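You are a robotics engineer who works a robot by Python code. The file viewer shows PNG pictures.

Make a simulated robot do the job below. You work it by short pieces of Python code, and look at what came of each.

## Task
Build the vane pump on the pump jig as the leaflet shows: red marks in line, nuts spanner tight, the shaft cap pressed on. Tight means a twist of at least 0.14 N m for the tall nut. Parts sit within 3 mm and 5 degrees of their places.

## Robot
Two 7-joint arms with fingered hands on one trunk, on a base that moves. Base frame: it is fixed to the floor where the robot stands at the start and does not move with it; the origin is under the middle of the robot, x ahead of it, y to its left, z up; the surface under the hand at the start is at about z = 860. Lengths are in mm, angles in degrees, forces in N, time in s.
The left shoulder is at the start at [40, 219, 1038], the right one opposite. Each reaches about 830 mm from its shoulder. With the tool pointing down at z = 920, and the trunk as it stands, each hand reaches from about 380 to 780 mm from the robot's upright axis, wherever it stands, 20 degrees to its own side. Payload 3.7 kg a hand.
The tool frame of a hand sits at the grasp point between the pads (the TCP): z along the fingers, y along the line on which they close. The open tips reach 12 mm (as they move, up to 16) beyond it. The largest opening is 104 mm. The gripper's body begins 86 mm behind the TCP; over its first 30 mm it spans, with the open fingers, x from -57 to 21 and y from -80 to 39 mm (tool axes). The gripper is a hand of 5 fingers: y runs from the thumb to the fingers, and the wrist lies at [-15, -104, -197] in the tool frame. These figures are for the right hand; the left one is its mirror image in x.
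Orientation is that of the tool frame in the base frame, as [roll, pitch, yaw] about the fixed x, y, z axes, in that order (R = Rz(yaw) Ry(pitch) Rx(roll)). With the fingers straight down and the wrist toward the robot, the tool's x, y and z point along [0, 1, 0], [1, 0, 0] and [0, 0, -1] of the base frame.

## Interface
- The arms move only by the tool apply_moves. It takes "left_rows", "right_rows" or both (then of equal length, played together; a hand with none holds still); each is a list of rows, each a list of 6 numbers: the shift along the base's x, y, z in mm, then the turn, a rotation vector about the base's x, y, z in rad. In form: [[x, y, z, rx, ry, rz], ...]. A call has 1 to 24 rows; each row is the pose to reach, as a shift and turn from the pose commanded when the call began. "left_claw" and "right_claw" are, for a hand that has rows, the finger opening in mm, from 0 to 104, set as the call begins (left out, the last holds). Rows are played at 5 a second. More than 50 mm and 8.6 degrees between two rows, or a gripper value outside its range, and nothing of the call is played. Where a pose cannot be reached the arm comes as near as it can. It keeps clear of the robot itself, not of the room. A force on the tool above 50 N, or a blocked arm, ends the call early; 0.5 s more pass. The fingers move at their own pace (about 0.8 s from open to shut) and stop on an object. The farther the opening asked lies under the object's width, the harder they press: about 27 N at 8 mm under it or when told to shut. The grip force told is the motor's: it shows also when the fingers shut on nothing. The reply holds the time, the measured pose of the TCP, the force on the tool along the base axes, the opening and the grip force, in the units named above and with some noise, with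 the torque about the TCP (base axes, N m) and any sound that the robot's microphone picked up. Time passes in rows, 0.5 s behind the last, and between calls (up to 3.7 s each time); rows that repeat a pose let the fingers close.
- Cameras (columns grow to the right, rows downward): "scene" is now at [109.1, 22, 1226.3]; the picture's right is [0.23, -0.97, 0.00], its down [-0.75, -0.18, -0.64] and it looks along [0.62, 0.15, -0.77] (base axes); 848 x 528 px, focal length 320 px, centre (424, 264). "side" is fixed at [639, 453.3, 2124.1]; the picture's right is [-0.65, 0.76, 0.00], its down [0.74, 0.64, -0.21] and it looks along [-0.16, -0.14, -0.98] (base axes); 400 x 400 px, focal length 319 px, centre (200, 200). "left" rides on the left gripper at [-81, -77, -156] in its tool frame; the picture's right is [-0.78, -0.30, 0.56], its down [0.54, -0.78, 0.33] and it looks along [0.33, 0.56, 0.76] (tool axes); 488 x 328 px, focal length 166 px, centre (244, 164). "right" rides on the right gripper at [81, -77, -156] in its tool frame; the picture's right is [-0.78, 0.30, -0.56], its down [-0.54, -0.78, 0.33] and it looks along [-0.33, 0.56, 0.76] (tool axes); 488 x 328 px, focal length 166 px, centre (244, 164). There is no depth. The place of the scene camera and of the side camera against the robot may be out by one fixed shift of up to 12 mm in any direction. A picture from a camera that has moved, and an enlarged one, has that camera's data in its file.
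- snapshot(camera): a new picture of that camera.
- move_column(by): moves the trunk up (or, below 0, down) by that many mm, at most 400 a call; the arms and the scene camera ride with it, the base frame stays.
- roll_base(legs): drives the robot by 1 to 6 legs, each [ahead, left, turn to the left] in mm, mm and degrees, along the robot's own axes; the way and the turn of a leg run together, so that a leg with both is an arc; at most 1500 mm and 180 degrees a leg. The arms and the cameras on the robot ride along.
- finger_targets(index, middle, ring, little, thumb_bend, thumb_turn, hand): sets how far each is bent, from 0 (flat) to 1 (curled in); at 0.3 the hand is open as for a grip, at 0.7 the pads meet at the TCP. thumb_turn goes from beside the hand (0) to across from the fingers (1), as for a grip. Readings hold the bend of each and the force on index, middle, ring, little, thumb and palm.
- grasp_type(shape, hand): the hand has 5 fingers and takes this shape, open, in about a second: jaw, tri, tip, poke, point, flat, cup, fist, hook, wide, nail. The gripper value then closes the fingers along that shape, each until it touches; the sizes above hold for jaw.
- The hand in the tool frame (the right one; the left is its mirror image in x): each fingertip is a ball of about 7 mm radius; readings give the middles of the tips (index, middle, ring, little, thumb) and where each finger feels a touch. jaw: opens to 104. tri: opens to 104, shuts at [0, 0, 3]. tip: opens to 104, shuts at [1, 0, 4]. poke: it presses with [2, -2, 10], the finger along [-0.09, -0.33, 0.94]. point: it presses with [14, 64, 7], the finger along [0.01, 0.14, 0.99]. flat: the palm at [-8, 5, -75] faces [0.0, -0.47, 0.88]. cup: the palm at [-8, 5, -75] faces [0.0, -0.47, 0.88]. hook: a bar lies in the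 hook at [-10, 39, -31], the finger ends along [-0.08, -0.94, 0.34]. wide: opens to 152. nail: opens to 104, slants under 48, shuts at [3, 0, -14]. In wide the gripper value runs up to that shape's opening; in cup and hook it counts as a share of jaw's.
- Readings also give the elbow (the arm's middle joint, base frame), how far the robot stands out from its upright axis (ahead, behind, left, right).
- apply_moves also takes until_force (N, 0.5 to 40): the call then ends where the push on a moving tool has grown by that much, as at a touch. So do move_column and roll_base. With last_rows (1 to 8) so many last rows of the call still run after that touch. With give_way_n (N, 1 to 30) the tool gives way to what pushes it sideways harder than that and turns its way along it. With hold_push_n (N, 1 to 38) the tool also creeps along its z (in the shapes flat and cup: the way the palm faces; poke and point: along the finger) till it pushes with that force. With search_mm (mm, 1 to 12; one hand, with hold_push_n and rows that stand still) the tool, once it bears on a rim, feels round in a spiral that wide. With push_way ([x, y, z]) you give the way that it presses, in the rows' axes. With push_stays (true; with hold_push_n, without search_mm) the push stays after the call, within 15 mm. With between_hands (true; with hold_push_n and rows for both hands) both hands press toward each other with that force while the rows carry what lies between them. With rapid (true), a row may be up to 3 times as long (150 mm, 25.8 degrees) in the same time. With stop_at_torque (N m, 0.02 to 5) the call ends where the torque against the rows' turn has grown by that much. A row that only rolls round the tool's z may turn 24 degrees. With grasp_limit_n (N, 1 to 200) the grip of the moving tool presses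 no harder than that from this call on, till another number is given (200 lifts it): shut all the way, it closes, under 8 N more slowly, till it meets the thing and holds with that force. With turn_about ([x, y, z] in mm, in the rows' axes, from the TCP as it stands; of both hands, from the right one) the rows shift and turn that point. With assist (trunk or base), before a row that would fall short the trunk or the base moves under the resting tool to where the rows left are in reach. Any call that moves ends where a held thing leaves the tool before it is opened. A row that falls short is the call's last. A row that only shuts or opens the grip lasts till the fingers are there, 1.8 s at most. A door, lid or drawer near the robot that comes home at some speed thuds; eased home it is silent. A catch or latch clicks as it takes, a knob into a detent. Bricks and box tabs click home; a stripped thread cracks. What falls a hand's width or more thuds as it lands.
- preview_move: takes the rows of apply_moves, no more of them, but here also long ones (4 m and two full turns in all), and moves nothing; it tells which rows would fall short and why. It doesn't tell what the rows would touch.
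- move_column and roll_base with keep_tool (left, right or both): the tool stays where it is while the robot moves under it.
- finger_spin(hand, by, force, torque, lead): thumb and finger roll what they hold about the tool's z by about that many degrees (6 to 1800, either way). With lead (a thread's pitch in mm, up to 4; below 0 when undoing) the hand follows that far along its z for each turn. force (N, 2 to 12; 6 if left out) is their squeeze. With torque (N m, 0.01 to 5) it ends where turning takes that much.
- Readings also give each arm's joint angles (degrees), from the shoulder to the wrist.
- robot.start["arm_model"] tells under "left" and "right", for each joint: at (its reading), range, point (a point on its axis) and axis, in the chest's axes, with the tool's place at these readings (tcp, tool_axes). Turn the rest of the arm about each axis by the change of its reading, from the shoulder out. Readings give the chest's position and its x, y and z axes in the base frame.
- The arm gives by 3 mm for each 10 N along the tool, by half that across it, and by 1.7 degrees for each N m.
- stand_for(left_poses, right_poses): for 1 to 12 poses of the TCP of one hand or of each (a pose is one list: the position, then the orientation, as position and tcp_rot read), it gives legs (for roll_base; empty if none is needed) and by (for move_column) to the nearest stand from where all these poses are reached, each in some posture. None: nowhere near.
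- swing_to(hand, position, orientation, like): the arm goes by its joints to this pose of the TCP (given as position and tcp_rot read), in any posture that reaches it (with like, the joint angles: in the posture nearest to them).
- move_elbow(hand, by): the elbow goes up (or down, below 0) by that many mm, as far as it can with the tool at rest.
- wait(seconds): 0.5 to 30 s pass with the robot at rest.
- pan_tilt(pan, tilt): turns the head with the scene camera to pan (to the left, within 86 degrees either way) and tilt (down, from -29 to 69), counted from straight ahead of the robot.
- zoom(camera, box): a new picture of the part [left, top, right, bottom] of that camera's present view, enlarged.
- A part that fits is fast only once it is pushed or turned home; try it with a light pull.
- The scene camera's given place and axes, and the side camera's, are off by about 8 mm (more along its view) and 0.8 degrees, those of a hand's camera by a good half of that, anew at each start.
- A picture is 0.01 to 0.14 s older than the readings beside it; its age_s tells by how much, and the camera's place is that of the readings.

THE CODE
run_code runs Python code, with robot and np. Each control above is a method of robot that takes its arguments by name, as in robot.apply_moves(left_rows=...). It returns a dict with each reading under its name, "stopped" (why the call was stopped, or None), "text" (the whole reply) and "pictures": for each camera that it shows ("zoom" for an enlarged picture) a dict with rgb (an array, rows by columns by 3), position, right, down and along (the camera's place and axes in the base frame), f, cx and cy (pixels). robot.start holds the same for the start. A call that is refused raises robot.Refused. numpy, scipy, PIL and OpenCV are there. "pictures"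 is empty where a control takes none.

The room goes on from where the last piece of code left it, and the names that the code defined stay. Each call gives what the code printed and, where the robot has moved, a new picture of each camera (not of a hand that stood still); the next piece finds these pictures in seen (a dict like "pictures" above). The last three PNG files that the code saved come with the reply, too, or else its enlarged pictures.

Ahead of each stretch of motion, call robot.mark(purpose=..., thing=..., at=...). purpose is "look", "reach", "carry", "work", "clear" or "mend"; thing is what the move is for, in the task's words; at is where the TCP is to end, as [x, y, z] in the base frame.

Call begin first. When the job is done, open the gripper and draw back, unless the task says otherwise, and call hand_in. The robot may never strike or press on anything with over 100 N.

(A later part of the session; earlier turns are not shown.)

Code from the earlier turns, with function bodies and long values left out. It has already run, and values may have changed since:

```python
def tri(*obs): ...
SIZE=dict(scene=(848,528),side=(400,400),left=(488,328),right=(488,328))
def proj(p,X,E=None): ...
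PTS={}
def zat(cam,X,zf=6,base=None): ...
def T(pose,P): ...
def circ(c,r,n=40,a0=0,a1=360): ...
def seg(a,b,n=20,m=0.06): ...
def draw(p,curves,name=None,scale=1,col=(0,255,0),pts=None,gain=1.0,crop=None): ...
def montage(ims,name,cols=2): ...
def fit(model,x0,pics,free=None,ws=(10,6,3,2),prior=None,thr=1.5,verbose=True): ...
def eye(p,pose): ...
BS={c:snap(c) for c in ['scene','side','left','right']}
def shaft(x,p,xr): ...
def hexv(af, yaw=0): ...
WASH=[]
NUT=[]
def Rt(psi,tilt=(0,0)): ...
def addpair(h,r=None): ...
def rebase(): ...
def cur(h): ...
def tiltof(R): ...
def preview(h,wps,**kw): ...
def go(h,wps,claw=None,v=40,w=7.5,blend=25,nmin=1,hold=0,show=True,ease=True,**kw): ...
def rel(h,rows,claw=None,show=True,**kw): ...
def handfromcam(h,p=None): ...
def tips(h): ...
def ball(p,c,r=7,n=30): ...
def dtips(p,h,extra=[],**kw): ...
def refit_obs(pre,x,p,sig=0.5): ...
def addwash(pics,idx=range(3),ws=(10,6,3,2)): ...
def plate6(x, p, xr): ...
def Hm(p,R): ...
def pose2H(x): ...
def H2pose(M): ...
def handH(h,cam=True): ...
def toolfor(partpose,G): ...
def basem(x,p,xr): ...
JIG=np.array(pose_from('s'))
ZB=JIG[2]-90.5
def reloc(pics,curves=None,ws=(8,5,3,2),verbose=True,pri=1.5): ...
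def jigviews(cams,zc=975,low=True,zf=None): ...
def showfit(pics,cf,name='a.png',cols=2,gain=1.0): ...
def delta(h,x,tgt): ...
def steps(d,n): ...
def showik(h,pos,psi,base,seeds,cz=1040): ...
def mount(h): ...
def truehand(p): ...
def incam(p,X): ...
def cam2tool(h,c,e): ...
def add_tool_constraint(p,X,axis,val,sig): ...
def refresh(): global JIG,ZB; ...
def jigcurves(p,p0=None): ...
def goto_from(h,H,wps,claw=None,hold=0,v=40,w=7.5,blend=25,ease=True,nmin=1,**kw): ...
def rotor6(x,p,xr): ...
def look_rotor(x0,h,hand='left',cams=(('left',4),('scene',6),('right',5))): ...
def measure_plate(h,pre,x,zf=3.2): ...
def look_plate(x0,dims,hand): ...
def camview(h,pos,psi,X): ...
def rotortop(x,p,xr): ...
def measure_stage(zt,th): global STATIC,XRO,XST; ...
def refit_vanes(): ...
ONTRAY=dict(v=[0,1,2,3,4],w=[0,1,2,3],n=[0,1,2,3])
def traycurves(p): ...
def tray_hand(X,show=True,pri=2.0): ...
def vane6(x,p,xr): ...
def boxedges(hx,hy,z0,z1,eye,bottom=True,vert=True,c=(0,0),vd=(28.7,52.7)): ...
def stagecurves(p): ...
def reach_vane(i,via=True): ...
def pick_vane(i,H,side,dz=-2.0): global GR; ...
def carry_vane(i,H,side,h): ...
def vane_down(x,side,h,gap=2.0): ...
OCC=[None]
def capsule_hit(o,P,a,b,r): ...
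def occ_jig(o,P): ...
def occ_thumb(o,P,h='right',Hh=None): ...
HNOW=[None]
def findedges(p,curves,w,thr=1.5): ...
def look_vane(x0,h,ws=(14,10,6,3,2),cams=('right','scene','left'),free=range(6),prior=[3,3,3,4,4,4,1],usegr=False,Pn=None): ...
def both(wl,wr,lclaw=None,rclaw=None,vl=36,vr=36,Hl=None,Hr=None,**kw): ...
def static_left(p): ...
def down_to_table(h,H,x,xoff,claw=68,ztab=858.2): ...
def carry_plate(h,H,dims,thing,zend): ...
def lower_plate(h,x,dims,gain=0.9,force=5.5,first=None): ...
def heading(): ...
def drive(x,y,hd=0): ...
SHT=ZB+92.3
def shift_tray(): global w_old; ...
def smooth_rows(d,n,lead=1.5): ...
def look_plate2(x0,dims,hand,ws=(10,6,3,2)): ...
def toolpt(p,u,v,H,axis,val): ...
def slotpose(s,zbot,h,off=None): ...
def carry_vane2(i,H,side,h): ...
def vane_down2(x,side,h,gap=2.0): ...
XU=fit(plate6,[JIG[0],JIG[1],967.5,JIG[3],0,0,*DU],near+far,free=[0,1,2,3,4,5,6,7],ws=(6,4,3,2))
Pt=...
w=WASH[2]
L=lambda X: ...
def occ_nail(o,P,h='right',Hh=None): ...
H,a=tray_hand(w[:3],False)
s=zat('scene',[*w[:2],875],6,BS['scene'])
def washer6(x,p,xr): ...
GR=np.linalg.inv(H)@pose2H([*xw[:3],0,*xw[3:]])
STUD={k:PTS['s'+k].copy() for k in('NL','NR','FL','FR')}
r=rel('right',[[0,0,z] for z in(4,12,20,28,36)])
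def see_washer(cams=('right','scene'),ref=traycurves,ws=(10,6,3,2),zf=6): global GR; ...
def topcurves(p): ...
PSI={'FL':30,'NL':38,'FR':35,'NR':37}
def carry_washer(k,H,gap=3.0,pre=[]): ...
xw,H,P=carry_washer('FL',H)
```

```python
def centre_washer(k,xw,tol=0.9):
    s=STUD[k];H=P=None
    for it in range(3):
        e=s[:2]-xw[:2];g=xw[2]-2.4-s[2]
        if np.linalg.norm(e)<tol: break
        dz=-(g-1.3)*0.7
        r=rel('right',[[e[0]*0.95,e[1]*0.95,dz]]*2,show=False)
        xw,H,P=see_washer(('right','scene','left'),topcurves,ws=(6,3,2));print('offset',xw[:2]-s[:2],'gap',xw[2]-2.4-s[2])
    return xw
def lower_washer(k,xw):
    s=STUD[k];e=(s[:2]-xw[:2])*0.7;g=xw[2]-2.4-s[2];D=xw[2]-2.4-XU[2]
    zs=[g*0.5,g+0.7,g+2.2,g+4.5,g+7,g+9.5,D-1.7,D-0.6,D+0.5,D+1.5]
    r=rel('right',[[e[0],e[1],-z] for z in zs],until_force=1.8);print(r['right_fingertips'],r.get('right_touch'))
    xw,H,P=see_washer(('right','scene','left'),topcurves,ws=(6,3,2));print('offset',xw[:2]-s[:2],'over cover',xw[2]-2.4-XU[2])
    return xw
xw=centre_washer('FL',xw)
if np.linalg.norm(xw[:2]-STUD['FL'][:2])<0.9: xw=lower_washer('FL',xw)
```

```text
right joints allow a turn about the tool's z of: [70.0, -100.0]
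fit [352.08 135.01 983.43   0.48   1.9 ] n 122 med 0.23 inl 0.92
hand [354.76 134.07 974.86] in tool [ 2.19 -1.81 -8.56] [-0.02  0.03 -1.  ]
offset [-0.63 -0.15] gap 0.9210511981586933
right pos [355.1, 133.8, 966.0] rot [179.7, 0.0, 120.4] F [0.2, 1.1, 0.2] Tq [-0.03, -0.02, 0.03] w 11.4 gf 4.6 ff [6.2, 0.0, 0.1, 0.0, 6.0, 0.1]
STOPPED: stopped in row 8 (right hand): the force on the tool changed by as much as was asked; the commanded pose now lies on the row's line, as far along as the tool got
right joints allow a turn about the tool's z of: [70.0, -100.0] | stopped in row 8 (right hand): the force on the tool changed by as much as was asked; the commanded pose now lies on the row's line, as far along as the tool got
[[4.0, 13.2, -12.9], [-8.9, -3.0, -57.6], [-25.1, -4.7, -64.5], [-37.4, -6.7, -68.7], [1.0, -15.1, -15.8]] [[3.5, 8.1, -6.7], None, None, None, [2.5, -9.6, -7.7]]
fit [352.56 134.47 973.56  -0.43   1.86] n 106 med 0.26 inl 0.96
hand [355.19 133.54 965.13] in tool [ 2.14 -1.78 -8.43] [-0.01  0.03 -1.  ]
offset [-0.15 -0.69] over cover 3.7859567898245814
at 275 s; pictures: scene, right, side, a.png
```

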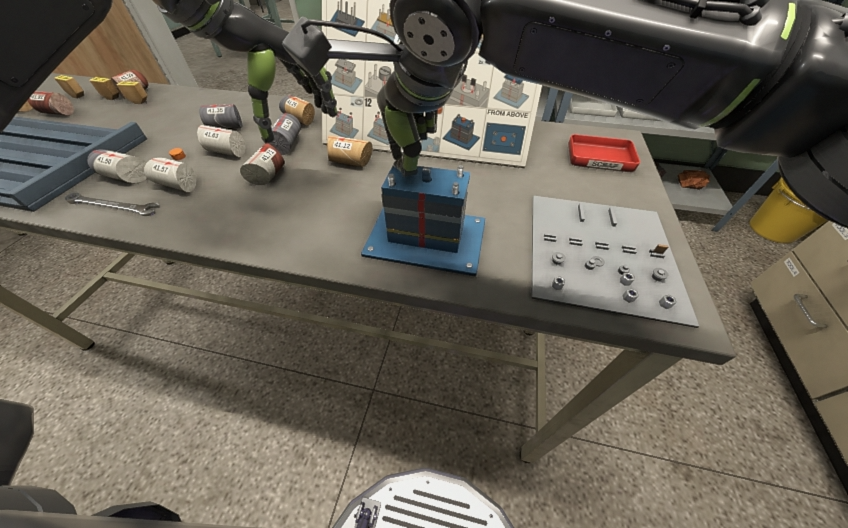

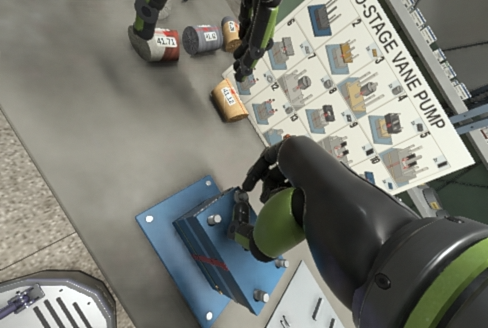

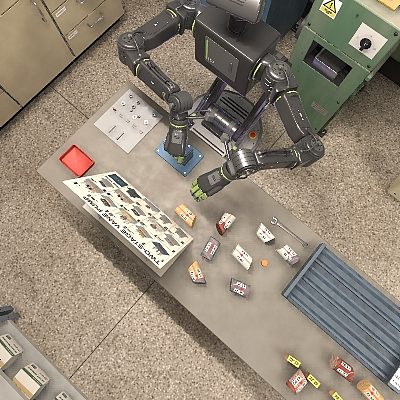

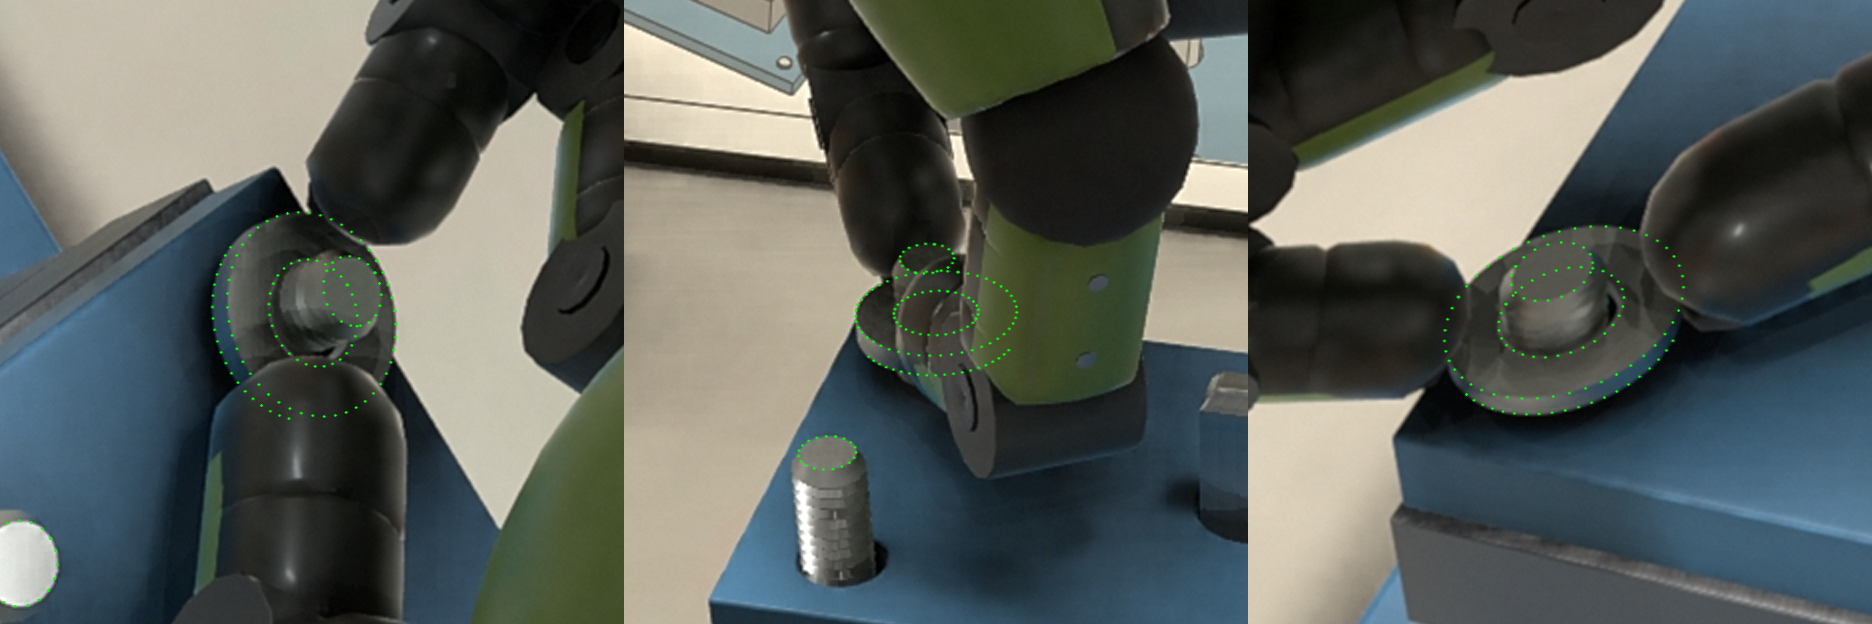

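```python
def release_washer(k,claw=26):
    s=STUD[k]
    robot.mark(purpose='clear',thing='washer',at=[float(s[0]),float(s[1]),990.0])
    r=rel('right',[[0,0,0],[0,0,0],[0,0,0],[0,0,6],[0,0,16],[0,0,26]],claw=claw);print(r['right_fingertips'])
    rebase();P=[zat(c,[*s[:2],975],6,BS[c]) for c in('scene','left')]
    reloc(P+[zat(c,[JIG[0],JIG[1],945],z,BS[c]) for c,z in(('scene',4.5),('left',2.5))],topcurves,verbose=False)
    x=fit(washer6,[*s[:2],XU[2]+2.4,0,0],P,ws=(6,3,2),prior=[1,1,2,5,5]);print('rests',x[:3]-[*s[:2],XU[2]+2.4],x[3:])
    showfit(P,lambda p:washer6(x,p,x),gain=1.3)
release_washer('FL')
c=handH('right')[:3,3]+[0,0,16]
l=zat('left',c,3,BS['left']);a=zat('right',c,3,BS['right']);reloc([a,l,zat('right',[JIG[0],JIG[1],945],2.5,BS['right'])],topcurves);H=truehand(a)
montage([draw(l,[],scale=2,gain=1.8),draw(a,[],scale=2,gain=1.8)],'b.png')
```

```text
right pos [354.7, 133.7, 989.8] rot [179.7, 0.0, 120.4] F [-0.5, 0.1, 0.3] Tq [-0.01, -0.04, -0.02] w 25.6 gf 0.1 ff [0.1, 0.0, 0.0, 0.0, 0.1, 0.0]
right joints allow a turn about the tool's z of: [70.0, -90.0]
[[2.2, 20.8, -12.9], [-8.7, -4.4, -47.2], [-25.0, -6.3, -55.8], [-37.1, -8.0, -61.9], [2.2, -21.0, -15.3]]
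fit [352.42 135.01 970.06   0.08   0.06] n 146 med 0.1 inl 0.97
rests [-0.28 -0.15  0.29] [0.08 0.06]
reloc right [-0.71  0.04  0.06 -0.01  0.02  0.04] n 449 med 0.27 inl 0.97
reloc left [ 1.16  0.07  0.06  0.04 -0.01 -0.02] n 168 med 0.14 inl 0.9
at 277 s; pictures: scene, right, side, a.png, b.png
```

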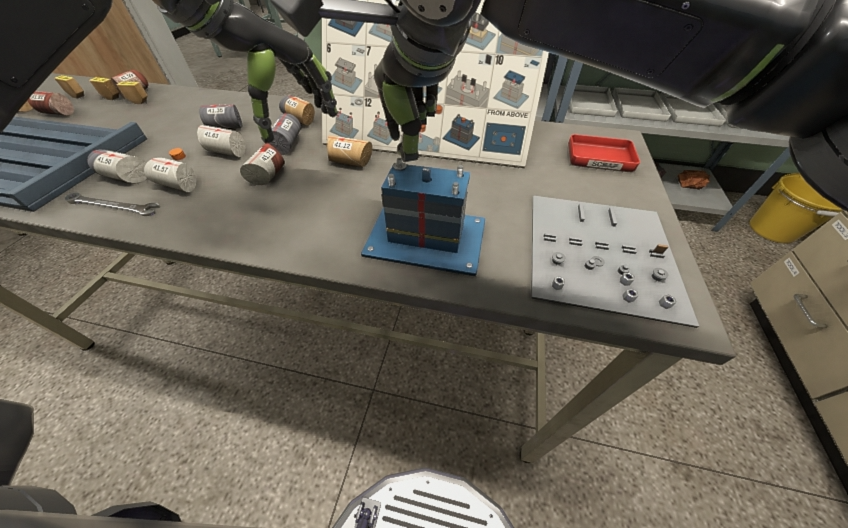

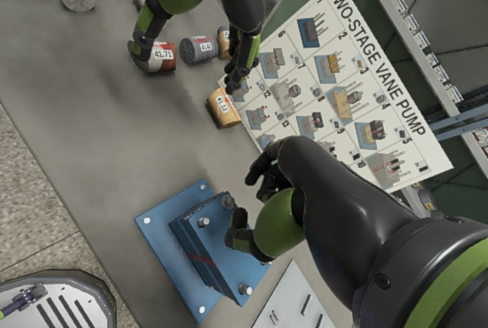

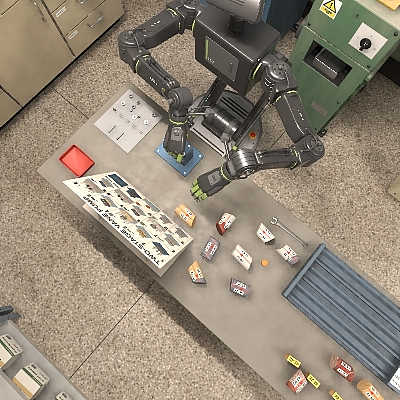

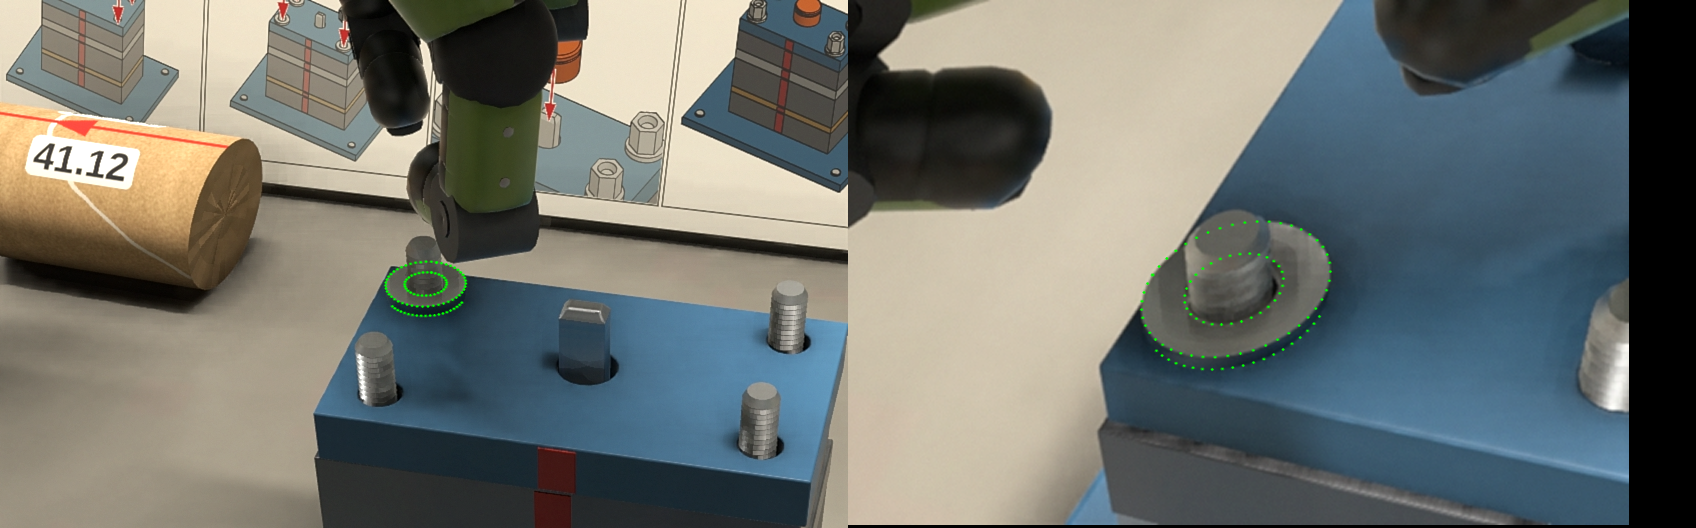

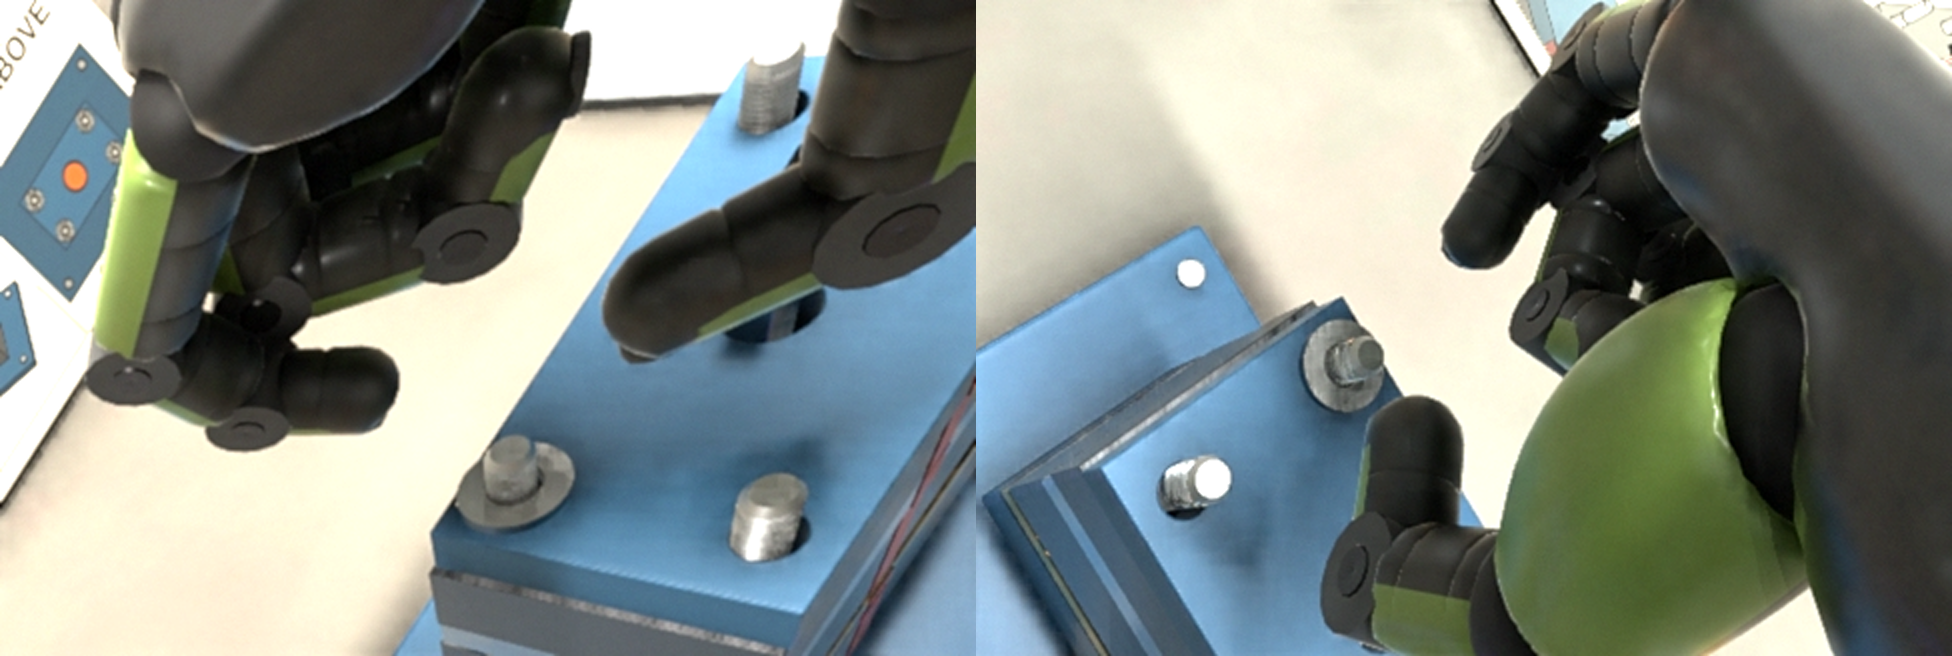

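```python
Hi=np.linalg.inv(H);L=lambda X:(Hi[:3,:3]@X+Hi[:3,3]).round(1)
for n,(u1,v1,u2,v2) in dict(iDIP=(248,430,1492,143),iPIP=(132,378,1578,42),tIP=(902,232,1353,575),mDIP=(466,245,1538,303)).items():
    X,e=tri((l,u1/2,v1/2),(a,(u2-976)/2,v2/2));print(n,L(X),e)
# ribs of the vane holders
p=Pt[2]
def ribs(x,p,xr):
    cs=[]
    for y in(-90.95,-128.37,-165.85):
        for s in(-1,1):
            c=np.array([369.1+x[0]+s*x[1],y+x[2],x[3]]);hx,hy=x[4],x[5]
            C=[c+[a*hx,b*hy,0] for a,b in((-1,-1),(1,-1),(1,1),(-1,1))]
            cs+=[seg(C[i],C[(i+1)%4],10 if i%2 else 3,.15) for i in range(4)]
    return cs
xrb=fit(ribs,[0,3.8,0,868.6,1.5,8.5],[Pt[0],Pt[2],Pt[3]],ws=(8,5,3,2))
showfit([Pt[0],Pt[2]],lambda p:ribs(xrb,p,xrb))
```

```text
iDIP [  6.7  36.  -16.9] [0.2, 0.2]
iPIP [  7.7  50.  -37.8] [0.1, 0.1]
tIP [  7.  -44.2 -19.5] [0.0, 0.0]
mDIP [ -2.2   2.3 -32.5] [0.1, 0.1]
fit [ -0.08   3.93   0.17 870.01   1.5    8.73] n 242 med 0.17 inl 0.99
at 277 s; pictures: a.png
```

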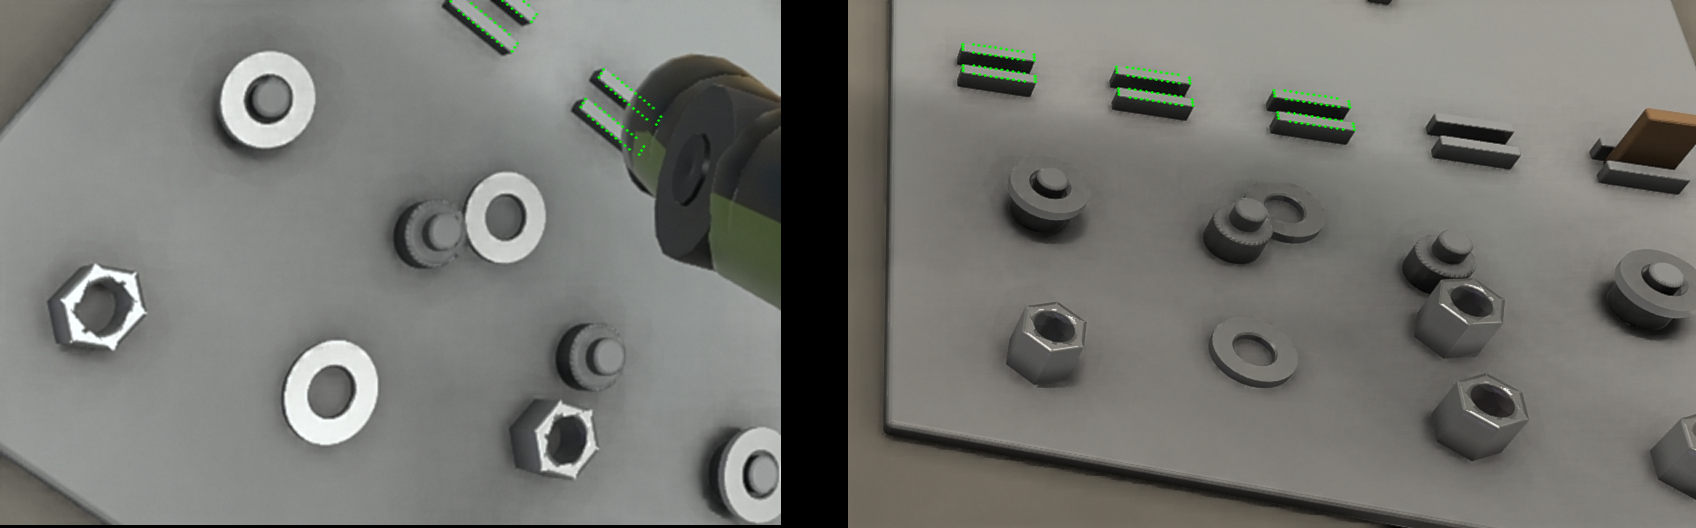

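```python
ZT=864.6
def cylpts(c,r,z0,z1,n=24):
    a=np.linspace(0,2*np.pi,n,endpoint=False);P=[]
    for z in np.linspace(z0,z1,max(2,int((z1-z0)/1.5)+1)): P+=list(np.c_[c[0]+r*np.cos(a),c[1]+r*np.sin(a),np.full(n,z)])
    for rr in(0.3*r,0.65*r): P+=list(np.c_[c[0]+rr*np.cos(a),c[1]+rr*np.sin(a),np.full(n,z1)])
    return np.array(P)
def trayobs(skipw=[],skipn=[],skippeg=[]):
    O={}
    for j,y in enumerate((-99.98,-144.05,-188.13,-232.4)):
        if j not in skippeg: O['peg%d'%j]=np.r_[cylpts((324.3,y),6.5,ZT,872.5),cylpts((324.3,y),3.4,872.5,877.5)]
    for i in ONTRAY['w']:
        if i not in skipw: O['w%d'%i]=cylpts(WASH[i],9,WASH[i][2]-2.5,WASH[i][2])
    for i in ONTRAY['n']:
        if i not in skipn:
            V=hexv(13);E=np.concatenate([np.linspace(V[j],V[(j+1)%6],5) for j in range(6)])
            O['n%d'%i]=np.concatenate([T(NUT[i][:4],np.c_[E,np.full(len(E),-z)]) for z in np.linspace(0,12,9)])
    for j,y in enumerate((-90.95,-128.37,-165.85,-203.34,-240.9)):
        O['rib%d'%j]=np.array([[369+s*3.93+dx,y+dy,z] for s in(-1,1) for dx in(-1.5,0,1.5) for dy in np.linspace(-8.8,8.8,13) for z in(866,868,870)])
    O['brown']=np.array([[369.4+dx,-240.9+dy,z] for dx in(-2,2) for dy in np.linspace(-6.6,6.6,8) for z in np.linspace(870,884,9)])
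    return O
def nailcaps(wd):
    d=(wd-25.6)/2
    return {'index':[((2.2,20.8+d,-13.5),(-0.8,36+d,-17),7.0),((-0.8,36+d,-17),(0,50+d,-38),7.0)],
            'thumb':[((2.2,-21-d,-14.7),(-1,-36-d,-18),7.9),((-2,-42-d,-19.5),(-2,-44-d,-19.5),9.0),((-2,-44-d,-19.5),(-4,-42-d,-50),9.0)],
            'middle':[((-9.5,2.3,-32.5),(-9.5,25,-38),7.2)],'ring':[((-26,0,-40),(-26,25,-45),7.2)]}
def segdist(P,a,b):
    d=b-a;t=np.clip((P-a)@d/(d@d),0,1);return np.linalg.norm(P-a-t[:,None]*d,axis=1)
def clearance(o,R,capsets,O):
    best=(99,None,None)
    for caps in capsets:
        for f,cs in caps.items():
            for a,b,r in cs:
                A=o+R@np.array(a,float);B=o+R@np.array(b,float)
                for n,P in O.items():
                    d=segdist(P,A,B).min()-r
                    if d<best[0]: best=(round(float(d),1),f,n)
    return best
for i,peg in((1,[]),(0,[0]),(3,[3])):
    O=trayobs([i],[],peg);print('washer',i)
    for psi in (range(0,40,4) if i==1 else []) : 
        R=Rt(psi);o=WASH[i][:3]-R@[2.2,-0.7,-8.6];print(psi,clearance(o,R,[nailcaps(20),nailcaps(11.5)],O))
    print([(psi,clearance(WASH[i][:3]-Rt(psi)@[2.2,-0.7,-8.6],Rt(psi),[nailcaps(20),nailcaps(11.5)],O)[0]) for psi in range(-90,160,10)])
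```

```text
washer 1
0 (-3.2, 'index', 'rib2')
4 (-3.2, 'index', 'rib2')
8 (-2.4, 'index', 'rib2')
12 (-1.1, 'index', 'rib2')
16 (0.3, 'index', 'rib2')
20 (-0.6, 'thumb', 'n1')
24 (-3.3, 'thumb', 'n1')
28 (-5.9, 'thumb', 'n1')
32 (-7.7, 'thumb', 'n1')
36 (-7.5, 'thumb', 'n1')
[(-90, -2.9), (-80, -4.7), (-70, -6.7), (-60, -7.8), (-50, -7.6), (-40, -7.5), (-30, -6.9), (-20, -6.5), (-10, -4.1), (0, -3.2), (10, -1.8), (20, -0.6), (30, -7.0), (40, -7.6), (50, -7.6), (60, -8.5), (70, -7.3), (80, -3.1), (90, -0.9), (100, -3.4), (110, -5.9), (120, -6.6), (130, -6.9), (140, -6.8), (150, -7.0)]
washer 0
[(-90, 2.4), (-80, 2.3), (-70, 5.3), (-60, 10.0), (-50, 14.7), (-40, 9.7), (-30, 4.5), (-20, 0.9), (-10, 0.5), (0, 0.5), (10, 2.3), (20, 7.3), (30, 9.0), (40, 10.8), (50, 13.3), (60, 7.9), (70, 2.5), (80, -0.4), (90, -0.3), (100, 3.2), (110, 8.9), (120, 13.3), (130, 10.0), (140, 8.0), (150, 7.4)]
washer 3
[(-90, -0.3), (-80, 0.5), (-70, 0.4), (-60, 1.9), (-50, 6.3), (-40, 10.5), (-30, 5.1), (-20, 1.0), (-10, 0.4), (0, 0.1), (10, 1.8), (20, 6.8), (30, 9.8), (40, 10.4), (50, 13.0), (60, 15.1), (70, 10.5), (80, 5.9), (90, 2.7), (100, 2.6), (110, 3.2), (120, 2.1), (130, 4.8), (140, 3.2), (150, -2.9)]
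at 277 s; pictures: none, as the robot has not moved
```

```python
O=trayobs([1],[],[])
for psi in(14,15,16,17,18,19,20):
    for dx in(0,0.8,1.6):
        for dy in(-1.5,0):
            R=Rt(psi);o=WASH[1][:3]-R@[2.2-dx,-0.7+dy,-8.6]
            cl={n:clearance(o,R,[nailcaps(20),nailcaps(11.5)],{n:O[n]})[0] for n in('rib2','rib1','n1','peg1','peg2')}
            if min(cl.values())>0.5: print(psi,dx,dy,cl)
```

```text
16 0.8 -1.5 {'rib2': 1.0, 'rib1': 5.9, 'n1': 2.8, 'peg1': 0.6, 'peg2': 11.3}
16 0.8 0 {'rib2': 0.9, 'rib1': 6.3, 'n1': 2.9, 'peg1': 1.0, 'peg2': 11.5}
17 0 -1.5 {'rib2': 0.7, 'rib1': 6.1, 'n1': 1.4, 'peg1': 1.6, 'peg2': 10.1}
17 0 0 {'rib2': 0.6, 'rib1': 6.5, 'n1': 1.4, 'peg1': 2.0, 'peg2': 10.3}
17 0.8 -1.5 {'rib2': 1.3, 'rib1': 5.4, 'n1': 2.1, 'peg1': 0.8, 'peg2': 10.8}
17 0.8 0 {'rib2': 1.3, 'rib1': 5.8, 'n1': 2.2, 'peg1': 1.3, 'peg2': 11.1}
18 0 -1.5 {'rib2': 1.0, 'rib1': 5.5, 'n1': 0.7, 'peg1': 1.8, 'peg2': 9.6}
18 0 0 {'rib2': 1.0, 'rib1': 6.0, 'n1': 0.7, 'peg1': 2.2, 'peg2': 9.9}
18 0.8 -1.5 {'rib2': 1.7, 'rib1': 4.9, 'n1': 1.5, 'peg1': 1.0, 'peg2': 10.4}
18 0.8 0 {'rib2': 1.7, 'rib1': 5.3, 'n1': 1.5, 'peg1': 1.5, 'peg2': 10.6}
18 1.6 0 {'rib2': 2.3, 'rib1': 4.6, 'n1': 2.3, 'peg1': 0.7, 'peg2': 11.4}
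19 0.8 -1.5 {'rib2': 2.1, 'rib1': 4.4, 'n1': 0.8, 'peg1': 1.2, 'peg2': 10.0}
19 0.8 0 {'rib2': 2.0, 'rib1': 4.8, 'n1': 0.8, 'peg1': 1.7, 'peg2': 10.2}
19 1.6 0 {'rib2': 2.7, 'rib1': 4.1, 'n1': 1.6, 'peg1': 1.0, 'peg2': 11.0}
20 1.6 -1.5 {'rib2': 3.3, 'rib1': 3.2, 'n1': 1.0, 'peg1': 0.7, 'peg2': 10.3}
20 1.6 0 {'rib2': 3.1, 'rib1': 3.7, 'n1': 1.0, 'peg1': 1.2, 'peg2': 10.5}
at 277 s; pictures: none, as the robot has not moved
```

```python
def reach_washer(i,psi,dx=0,claw=20,zh=874.5):
    w=WASH[i];R=Rt(psi);p=w[:3]-R@[2.2-dx,-0.7,-8.6]
    robot.mark(purpose='reach',thing='washer',at=[float(a) for a in p])
    o=cur('right')[0];q=np.r_[p[:2],zh]
    r=go('right',[((o[0]-5,-20,max(o[2],990)+2),None),((q[0],q[1]+12,zh+45),R),(q,R)],v=34,claw=claw,hold=1);print(r['right_fingertips']);addpair('right')
    H,a=tray_hand(w[:3],False);print('err',H[:3,3]-q)
    return H,p,R
H,p,R=reach_washer(1,18,0.8)
e=p-H[:3,3]
if np.linalg.norm(e[:2])>0.7:
    r=rel('right',[[e[0]*0.95,e[1]*0.95,-1]]*2,show=False);H,a=tray_hand(WASH[1][:3],False);print('err',H[:3,3]-p)
s=zat('scene',[*WASH[1][:2],875],6,BS['scene']);a=zat('right',[*WASH[1][:2],872],4,BS['right'])
montage([draw(s,[],gain=1.7),draw(a,traycurves(a),scale=1.6,gain=1.7)],'a.png')
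```

```text
right pos [337.7, -158.1, 875.4] rot [-179.9, 0.3, 107.9] F [0.9, 0.1, -0.8] Tq [0.0, 0.02, 0.04] w 20.0 gf 0.0 ff [0.0, 0.0, 0.0, 0.0, 0.0, 0.0]
right joints allow a turn about the tool's z of: [130.0, -200.0]
[[2.0, 16.5, -14.6], [-8.7, -4.4, -47.2], [-25.0, -6.3, -55.8], [-36.3, -8.4, -62.5], [2.1, -17.7, -15.4]]
reloc right [-1.09 -0.04  1.2  -0.04  0.01  0.02] n 352 med 0.18 inl 0.88
hand [ 337.62 -157.36  876.2 ] 17.85 [-0.34  0.01] read [337.7, -158.1, 875.4]
err [-0.1   0.31  1.7 ]
at 280 s; pictures: scene, right, side, a.png
```

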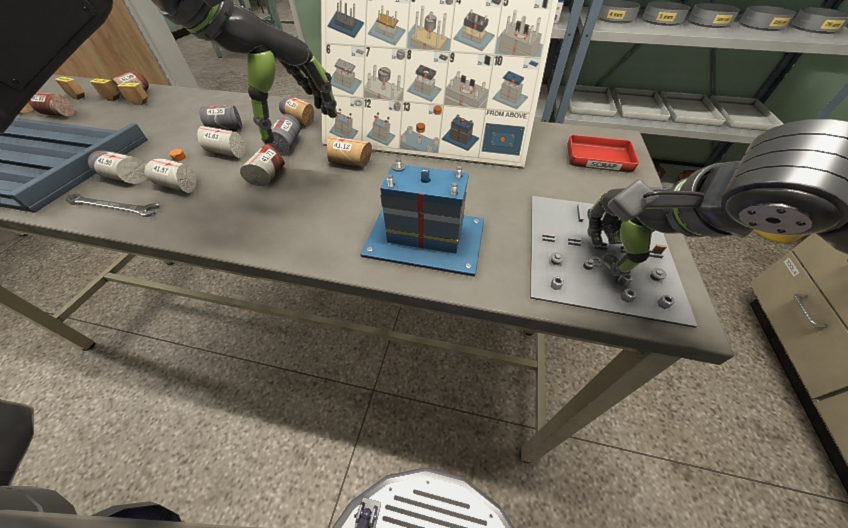

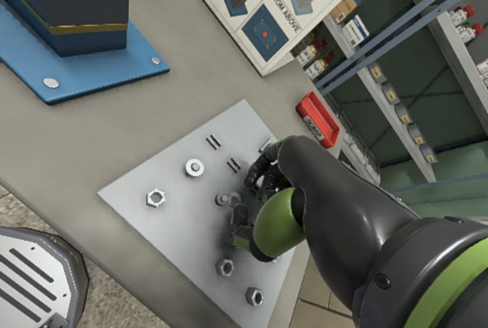

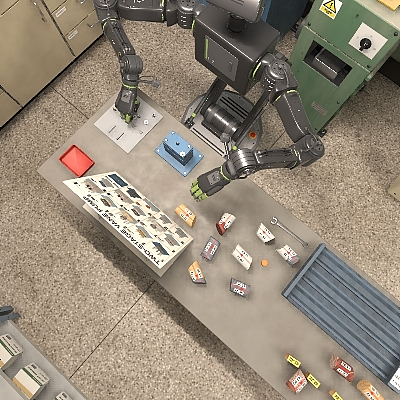

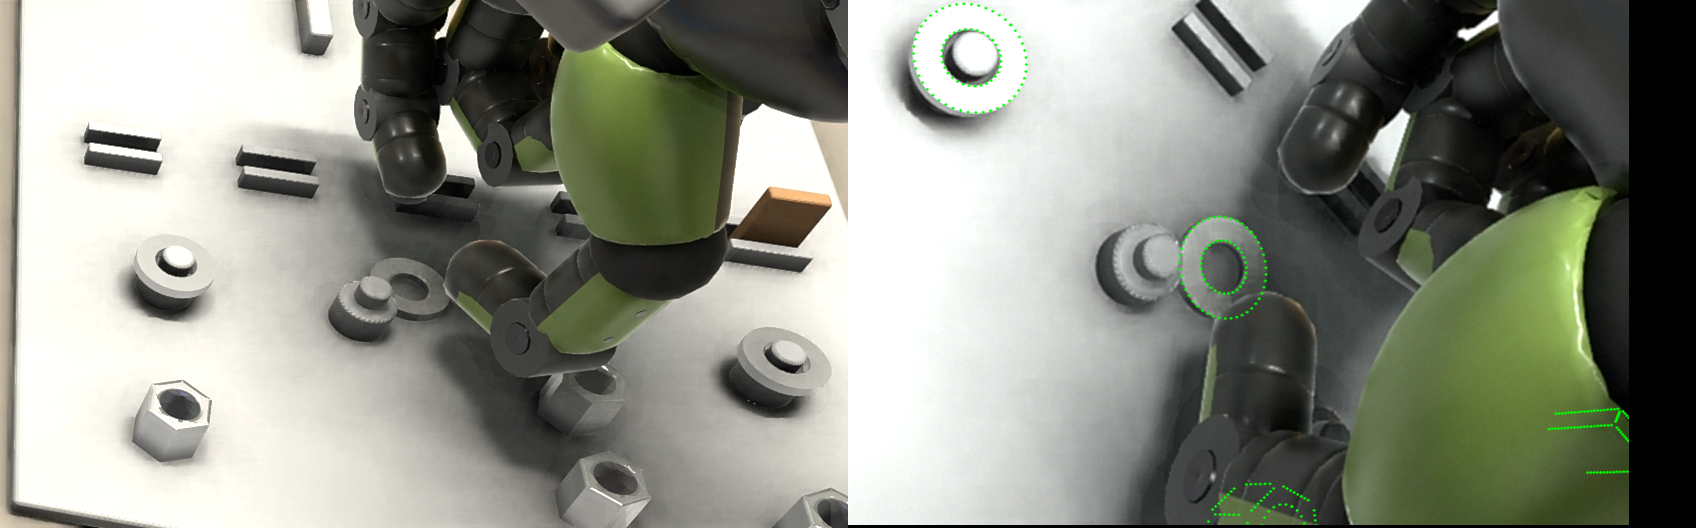

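```python
D=H[2,3]-858.0
r=rel('right',[[0.1,-0.2,-z] for z in(3,7,11,D-4,D-2.5,D-1.2,D,D+1,D+2)],until_force=2.0);print(r['right_fingertips'],r.get('right_touch'))
H,a=tray_hand(WASH[1][:3],False);print('err',H[:3,3]-p)
s=zat('scene',[*WASH[1][:2],875],6,BS['scene']);a=zat('right',[*WASH[1][:2],872],4,BS['right'])
montage([draw(s,[],gain=1.7),draw(a,traycurves(a),scale=1.6,gain=1.7)],'a.png')
```

```text
right pos [339.1, -157.6, 857.9] rot [180.0, 0.2, 107.9] F [-0.8, -0.4, 1.3] Tq [0.03, -0.06, 0.04] w 20.6 gf 0.0 ff [1.1, 0.0, 0.0, 0.0, 0.0, 0.0]
STOPPED: stopped in row 9 (right hand): the force on the tool changed by as much as was asked; the commanded pose now lies on the row's line, as far along as the tool got
right joints allow a turn about the tool's z of: [130.0, -200.0] | stopped in row 9 (right hand): the force on the tool changed by as much as was asked; the commanded pose now lies on the row's line, as far along as the tool got
[[2.0, 16.5, -14.6], [-8.7, -4.4, -47.2], [-25.0, -6.3, -55.8], [-36.3, -8.4, -62.5], [2.1, -17.7, -15.4]] [[6.2, 13.0, -7.1], None, None, None, None]
reloc right [-0.53 -0.88  0.26 -0.   -0.15 -0.04] n 319 med 0.24 inl 0.9
hand [ 337.85 -157.48  857.98] 17.94 [-0.14 -0.02] read [339.1, -157.6, 857.9]
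err [ 0.13  0.2  -0.47]
at 282 s; pictures: scene, right, side, a.png
```

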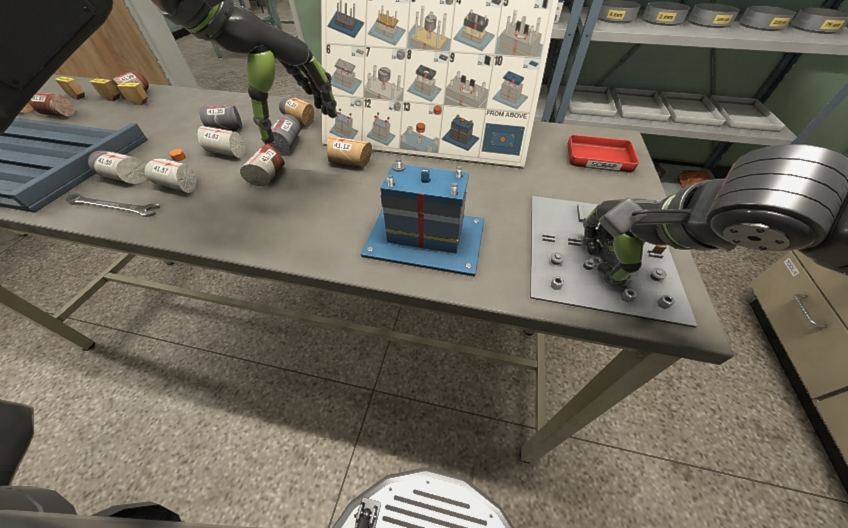

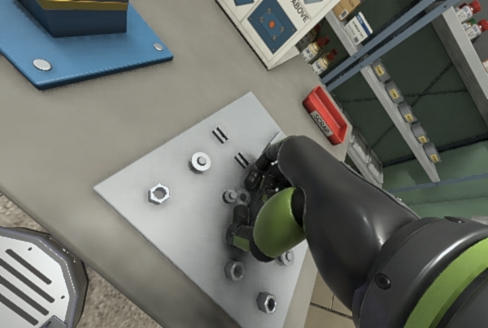

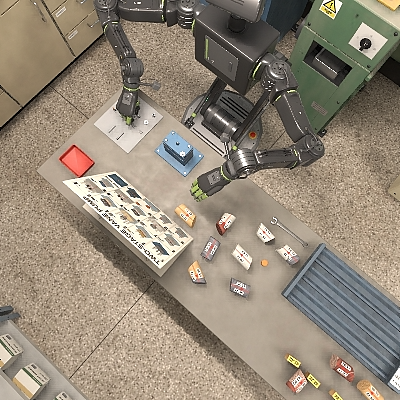

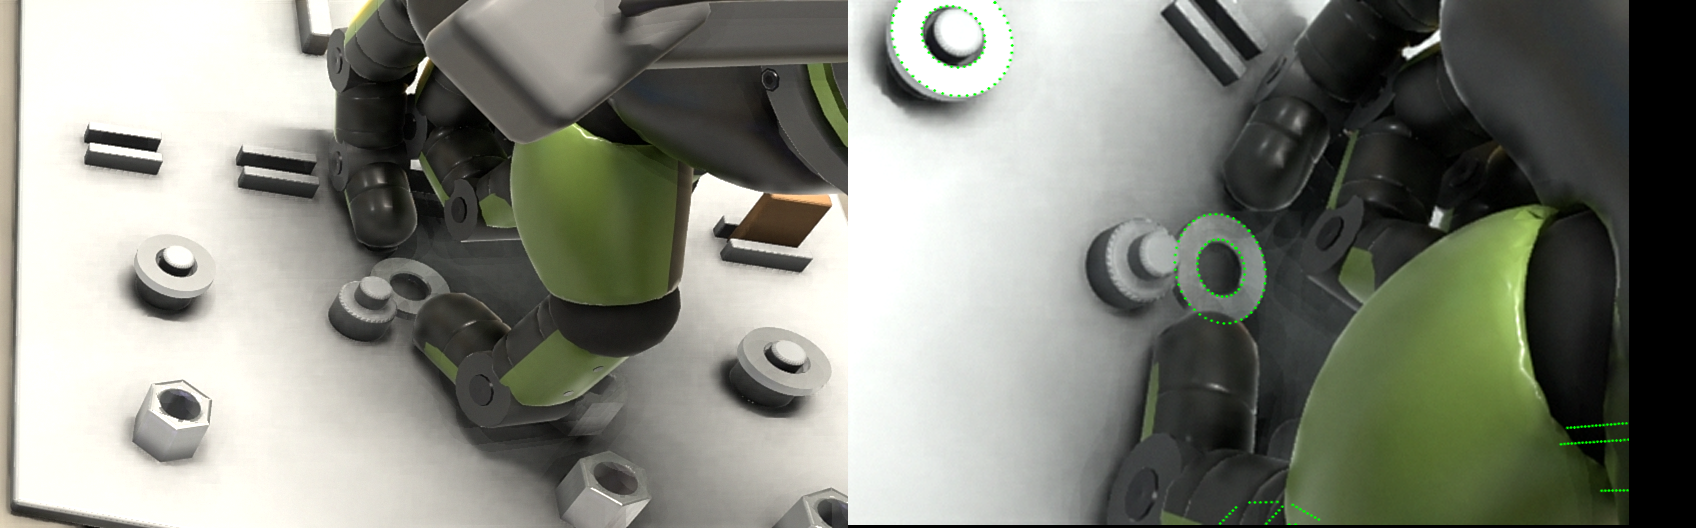

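```python
r=rel('right',[[0,0,0]]*3,claw=0,grasp_limit_n=5,hold_push_n=3);print(r['right_fingertips'],r.get('right_touch'))
ONTRAY['w'].remove(1)
if 9<r['right_width']<14:
    robot.mark(purpose='carry',thing='washer',at=[float(STUD['NL'][0]),float(STUD['NL'][1]),961.0])
    r=rel('right',[[0,0,z] for z in(4,12,20,28,36)]);print(r['right_fingertips'],r.get('right_touch'))
    xw,H,P=see_washer()
```

```text
right pos [339.2, -157.2, 858.1] rot [179.9, 0.2, 107.9] F [0.2, -1.0, 3.9] Tq [0.02, 0.03, 0.0] w 11.4 gf 5.1 ff [7.6, 0.0, 0.1, 0.0, 6.3, 0.0]
right joints allow a turn about the tool's z of: [130.0, -210.0]
[[3.0, 11.7, -13.4], [-8.2, -4.0, -55.3], [-24.8, -7.0, -62.0], [-35.8, -7.6, -67.9], [3.1, -15.0, -14.6]] [[1.8, 9.5, -7.1], None, None, None, [1.5, -9.7, -7.8]]
right pos [337.3, -157.3, 892.7] rot [-179.9, 0.2, 108.0] F [-0.1, 0.1, -0.1] Tq [-0.04, 0.02, 0.01] w 11.2 gf 4.9 ff [4.1, 0.1, 0.0, 0.1, 4.3, 0.0]
right joints allow a turn about the tool's z of: [150.0, -200.0]
[[3.0, 11.7, -13.4], [-7.5, -3.2, -57.3], [-25.2, -5.3, -64.4], [-37.6, -5.9, -68.9], [3.1, -15.0, -14.6]] [[0.4, 7.3, -6.7], None, None, None, [1.3, -8.8, -6.9]]
fit [ 335.35 -156.27  900.63    0.57   -1.03] n 83 med 0.31 inl 1.0
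hand [ 337.79 -157.53  892.18] in tool [ 1.92 -1.92 -8.46] [-0.01 -0.02 -1.  ]
at 285 s; pictures: scene, right, side, a.png
```

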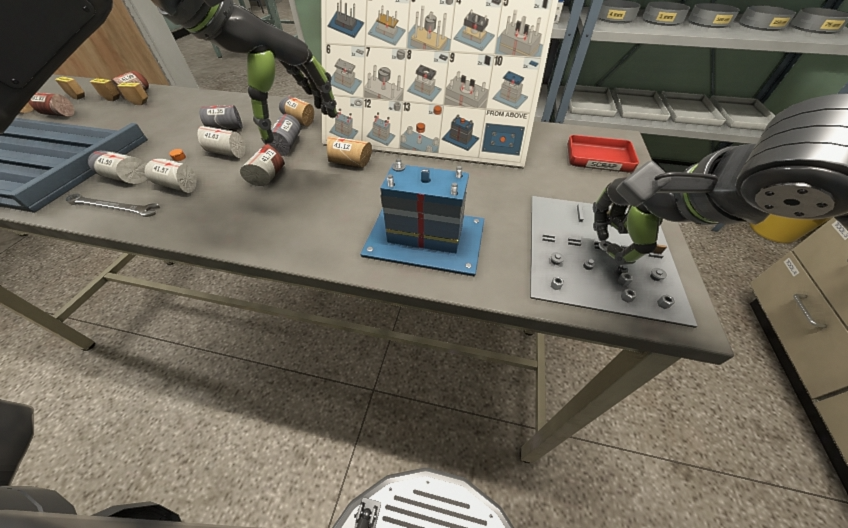

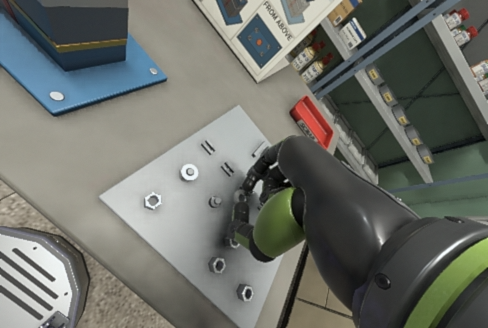

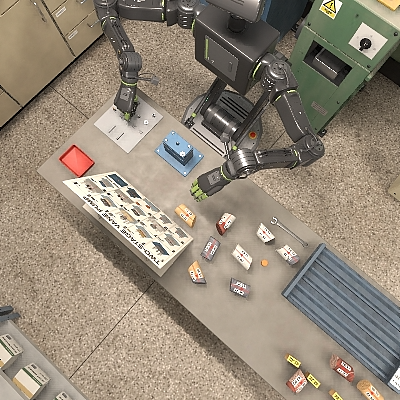

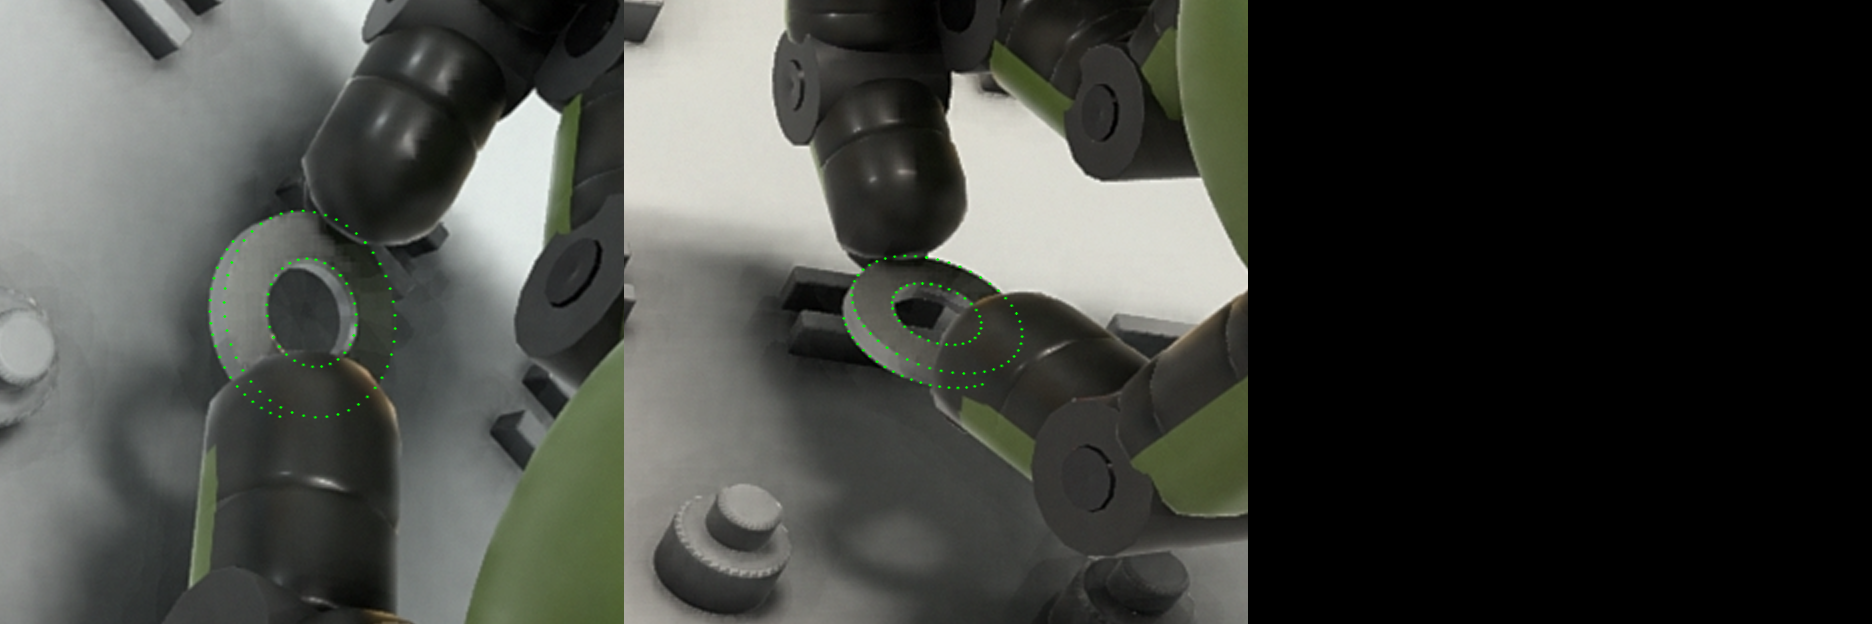

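```python
def jigobs(skip,nuts=[],washers=[]):
    O={k:cylpts(s,4,XU[2],s[2]) for k,s in STUD.items() if k!=skip}
    for k in nuts: O['nut'+k]=cylpts(STUD[k],7.5,XU[2],XU[2]+14.7)
    for k in washers: O['w'+k]=cylpts(STUD[k],9,XU[2],XU[2]+2.6)
    O['shaft']=np.array([[JIG[0]+dx,JIG[1]+dy,z] for dx in(-3,0,3) for dy in(-5,-2.5,0,2.5,5) for z in np.linspace(XU[2],SHT,9)])
    return O
for k in('NL','FR','NR'):
    O=jigobs(k,washers=[j for j in STUD if j!=k])
    print(k,[(psi,clearance(np.r_[STUD[k][:2],XU[2]+2.5]-Rt(psi)@[2.1,-1.8,-8.5],Rt(psi),[nailcaps(22),nailcaps(11.5)],O)[0]) for psi in range(20,60,4)])
xw,H,P=carry_washer('NL',H)
xw=centre_washer('NL',xw)
```

```text
NL [(20, -0.9), (24, 1.6), (28, 3.1), (32, 4.7), (36, 6.4), (40, 8.2), (44, 9.9), (48, 11.7), (52, 13.4), (56, 15.1)]
FR [(20, 3.7), (24, 5.0), (28, 6.5), (32, 8.0), (36, 9.4), (40, 10.8), (44, 12.1), (48, 13.3), (52, 14.4), (56, 15.5)]
NR [(20, -1.0), (24, 1.5), (28, 3.1), (32, 4.7), (36, 6.4), (40, 8.1), (44, 6.6), (48, 3.9), (52, 1.2), (56, -1.3)]
right pos [318.1, 135.3, 976.8] rot [-179.5, -0.3, 127.7] F [-0.6, 0.3, 0.1] Tq [0.02, -0.04, 0.03] w 11.2 gf 5.4 ff [3.9, 0.1, 0.0, 0.0, 4.1, 0.0]
right joints allow a turn about the tool's z of: [80.0, -110.0]
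[[3.0, 11.7, -13.4], [-7.5, -3.2, -57.3], [-25.2, -5.3, -64.4], [-37.6, -5.9, -68.9], [3.1, -15.0, -14.6]] [[-0.4, 7.0, -7.4], None, None, None, [1.4, -9.1, -6.8]]
fit [314.85 136.28 985.88   0.33  -0.03] n 109 med 0.36 inl 0.87
hand [317.7  135.64 977.03] in tool [ 2.31 -1.91 -8.82] [ 0.   -0.01 -1.  ]
offset [0.17 1.19] gap 3.367783543860355
right joints allow a turn about the tool's z of: [80.0, -110.0]
fit [315.43 134.98 984.82   0.19  -0.19] n 117 med 0.24 inl 0.92
hand [318.28 134.47 975.9 ] in tool [ 2.2  -2.01 -8.89] [ 0.01 -0.01 -1.  ]
offset [ 0.75 -0.1 ] gap 2.306659867050371
at 290 s; pictures: scene, right, side, a.png
```

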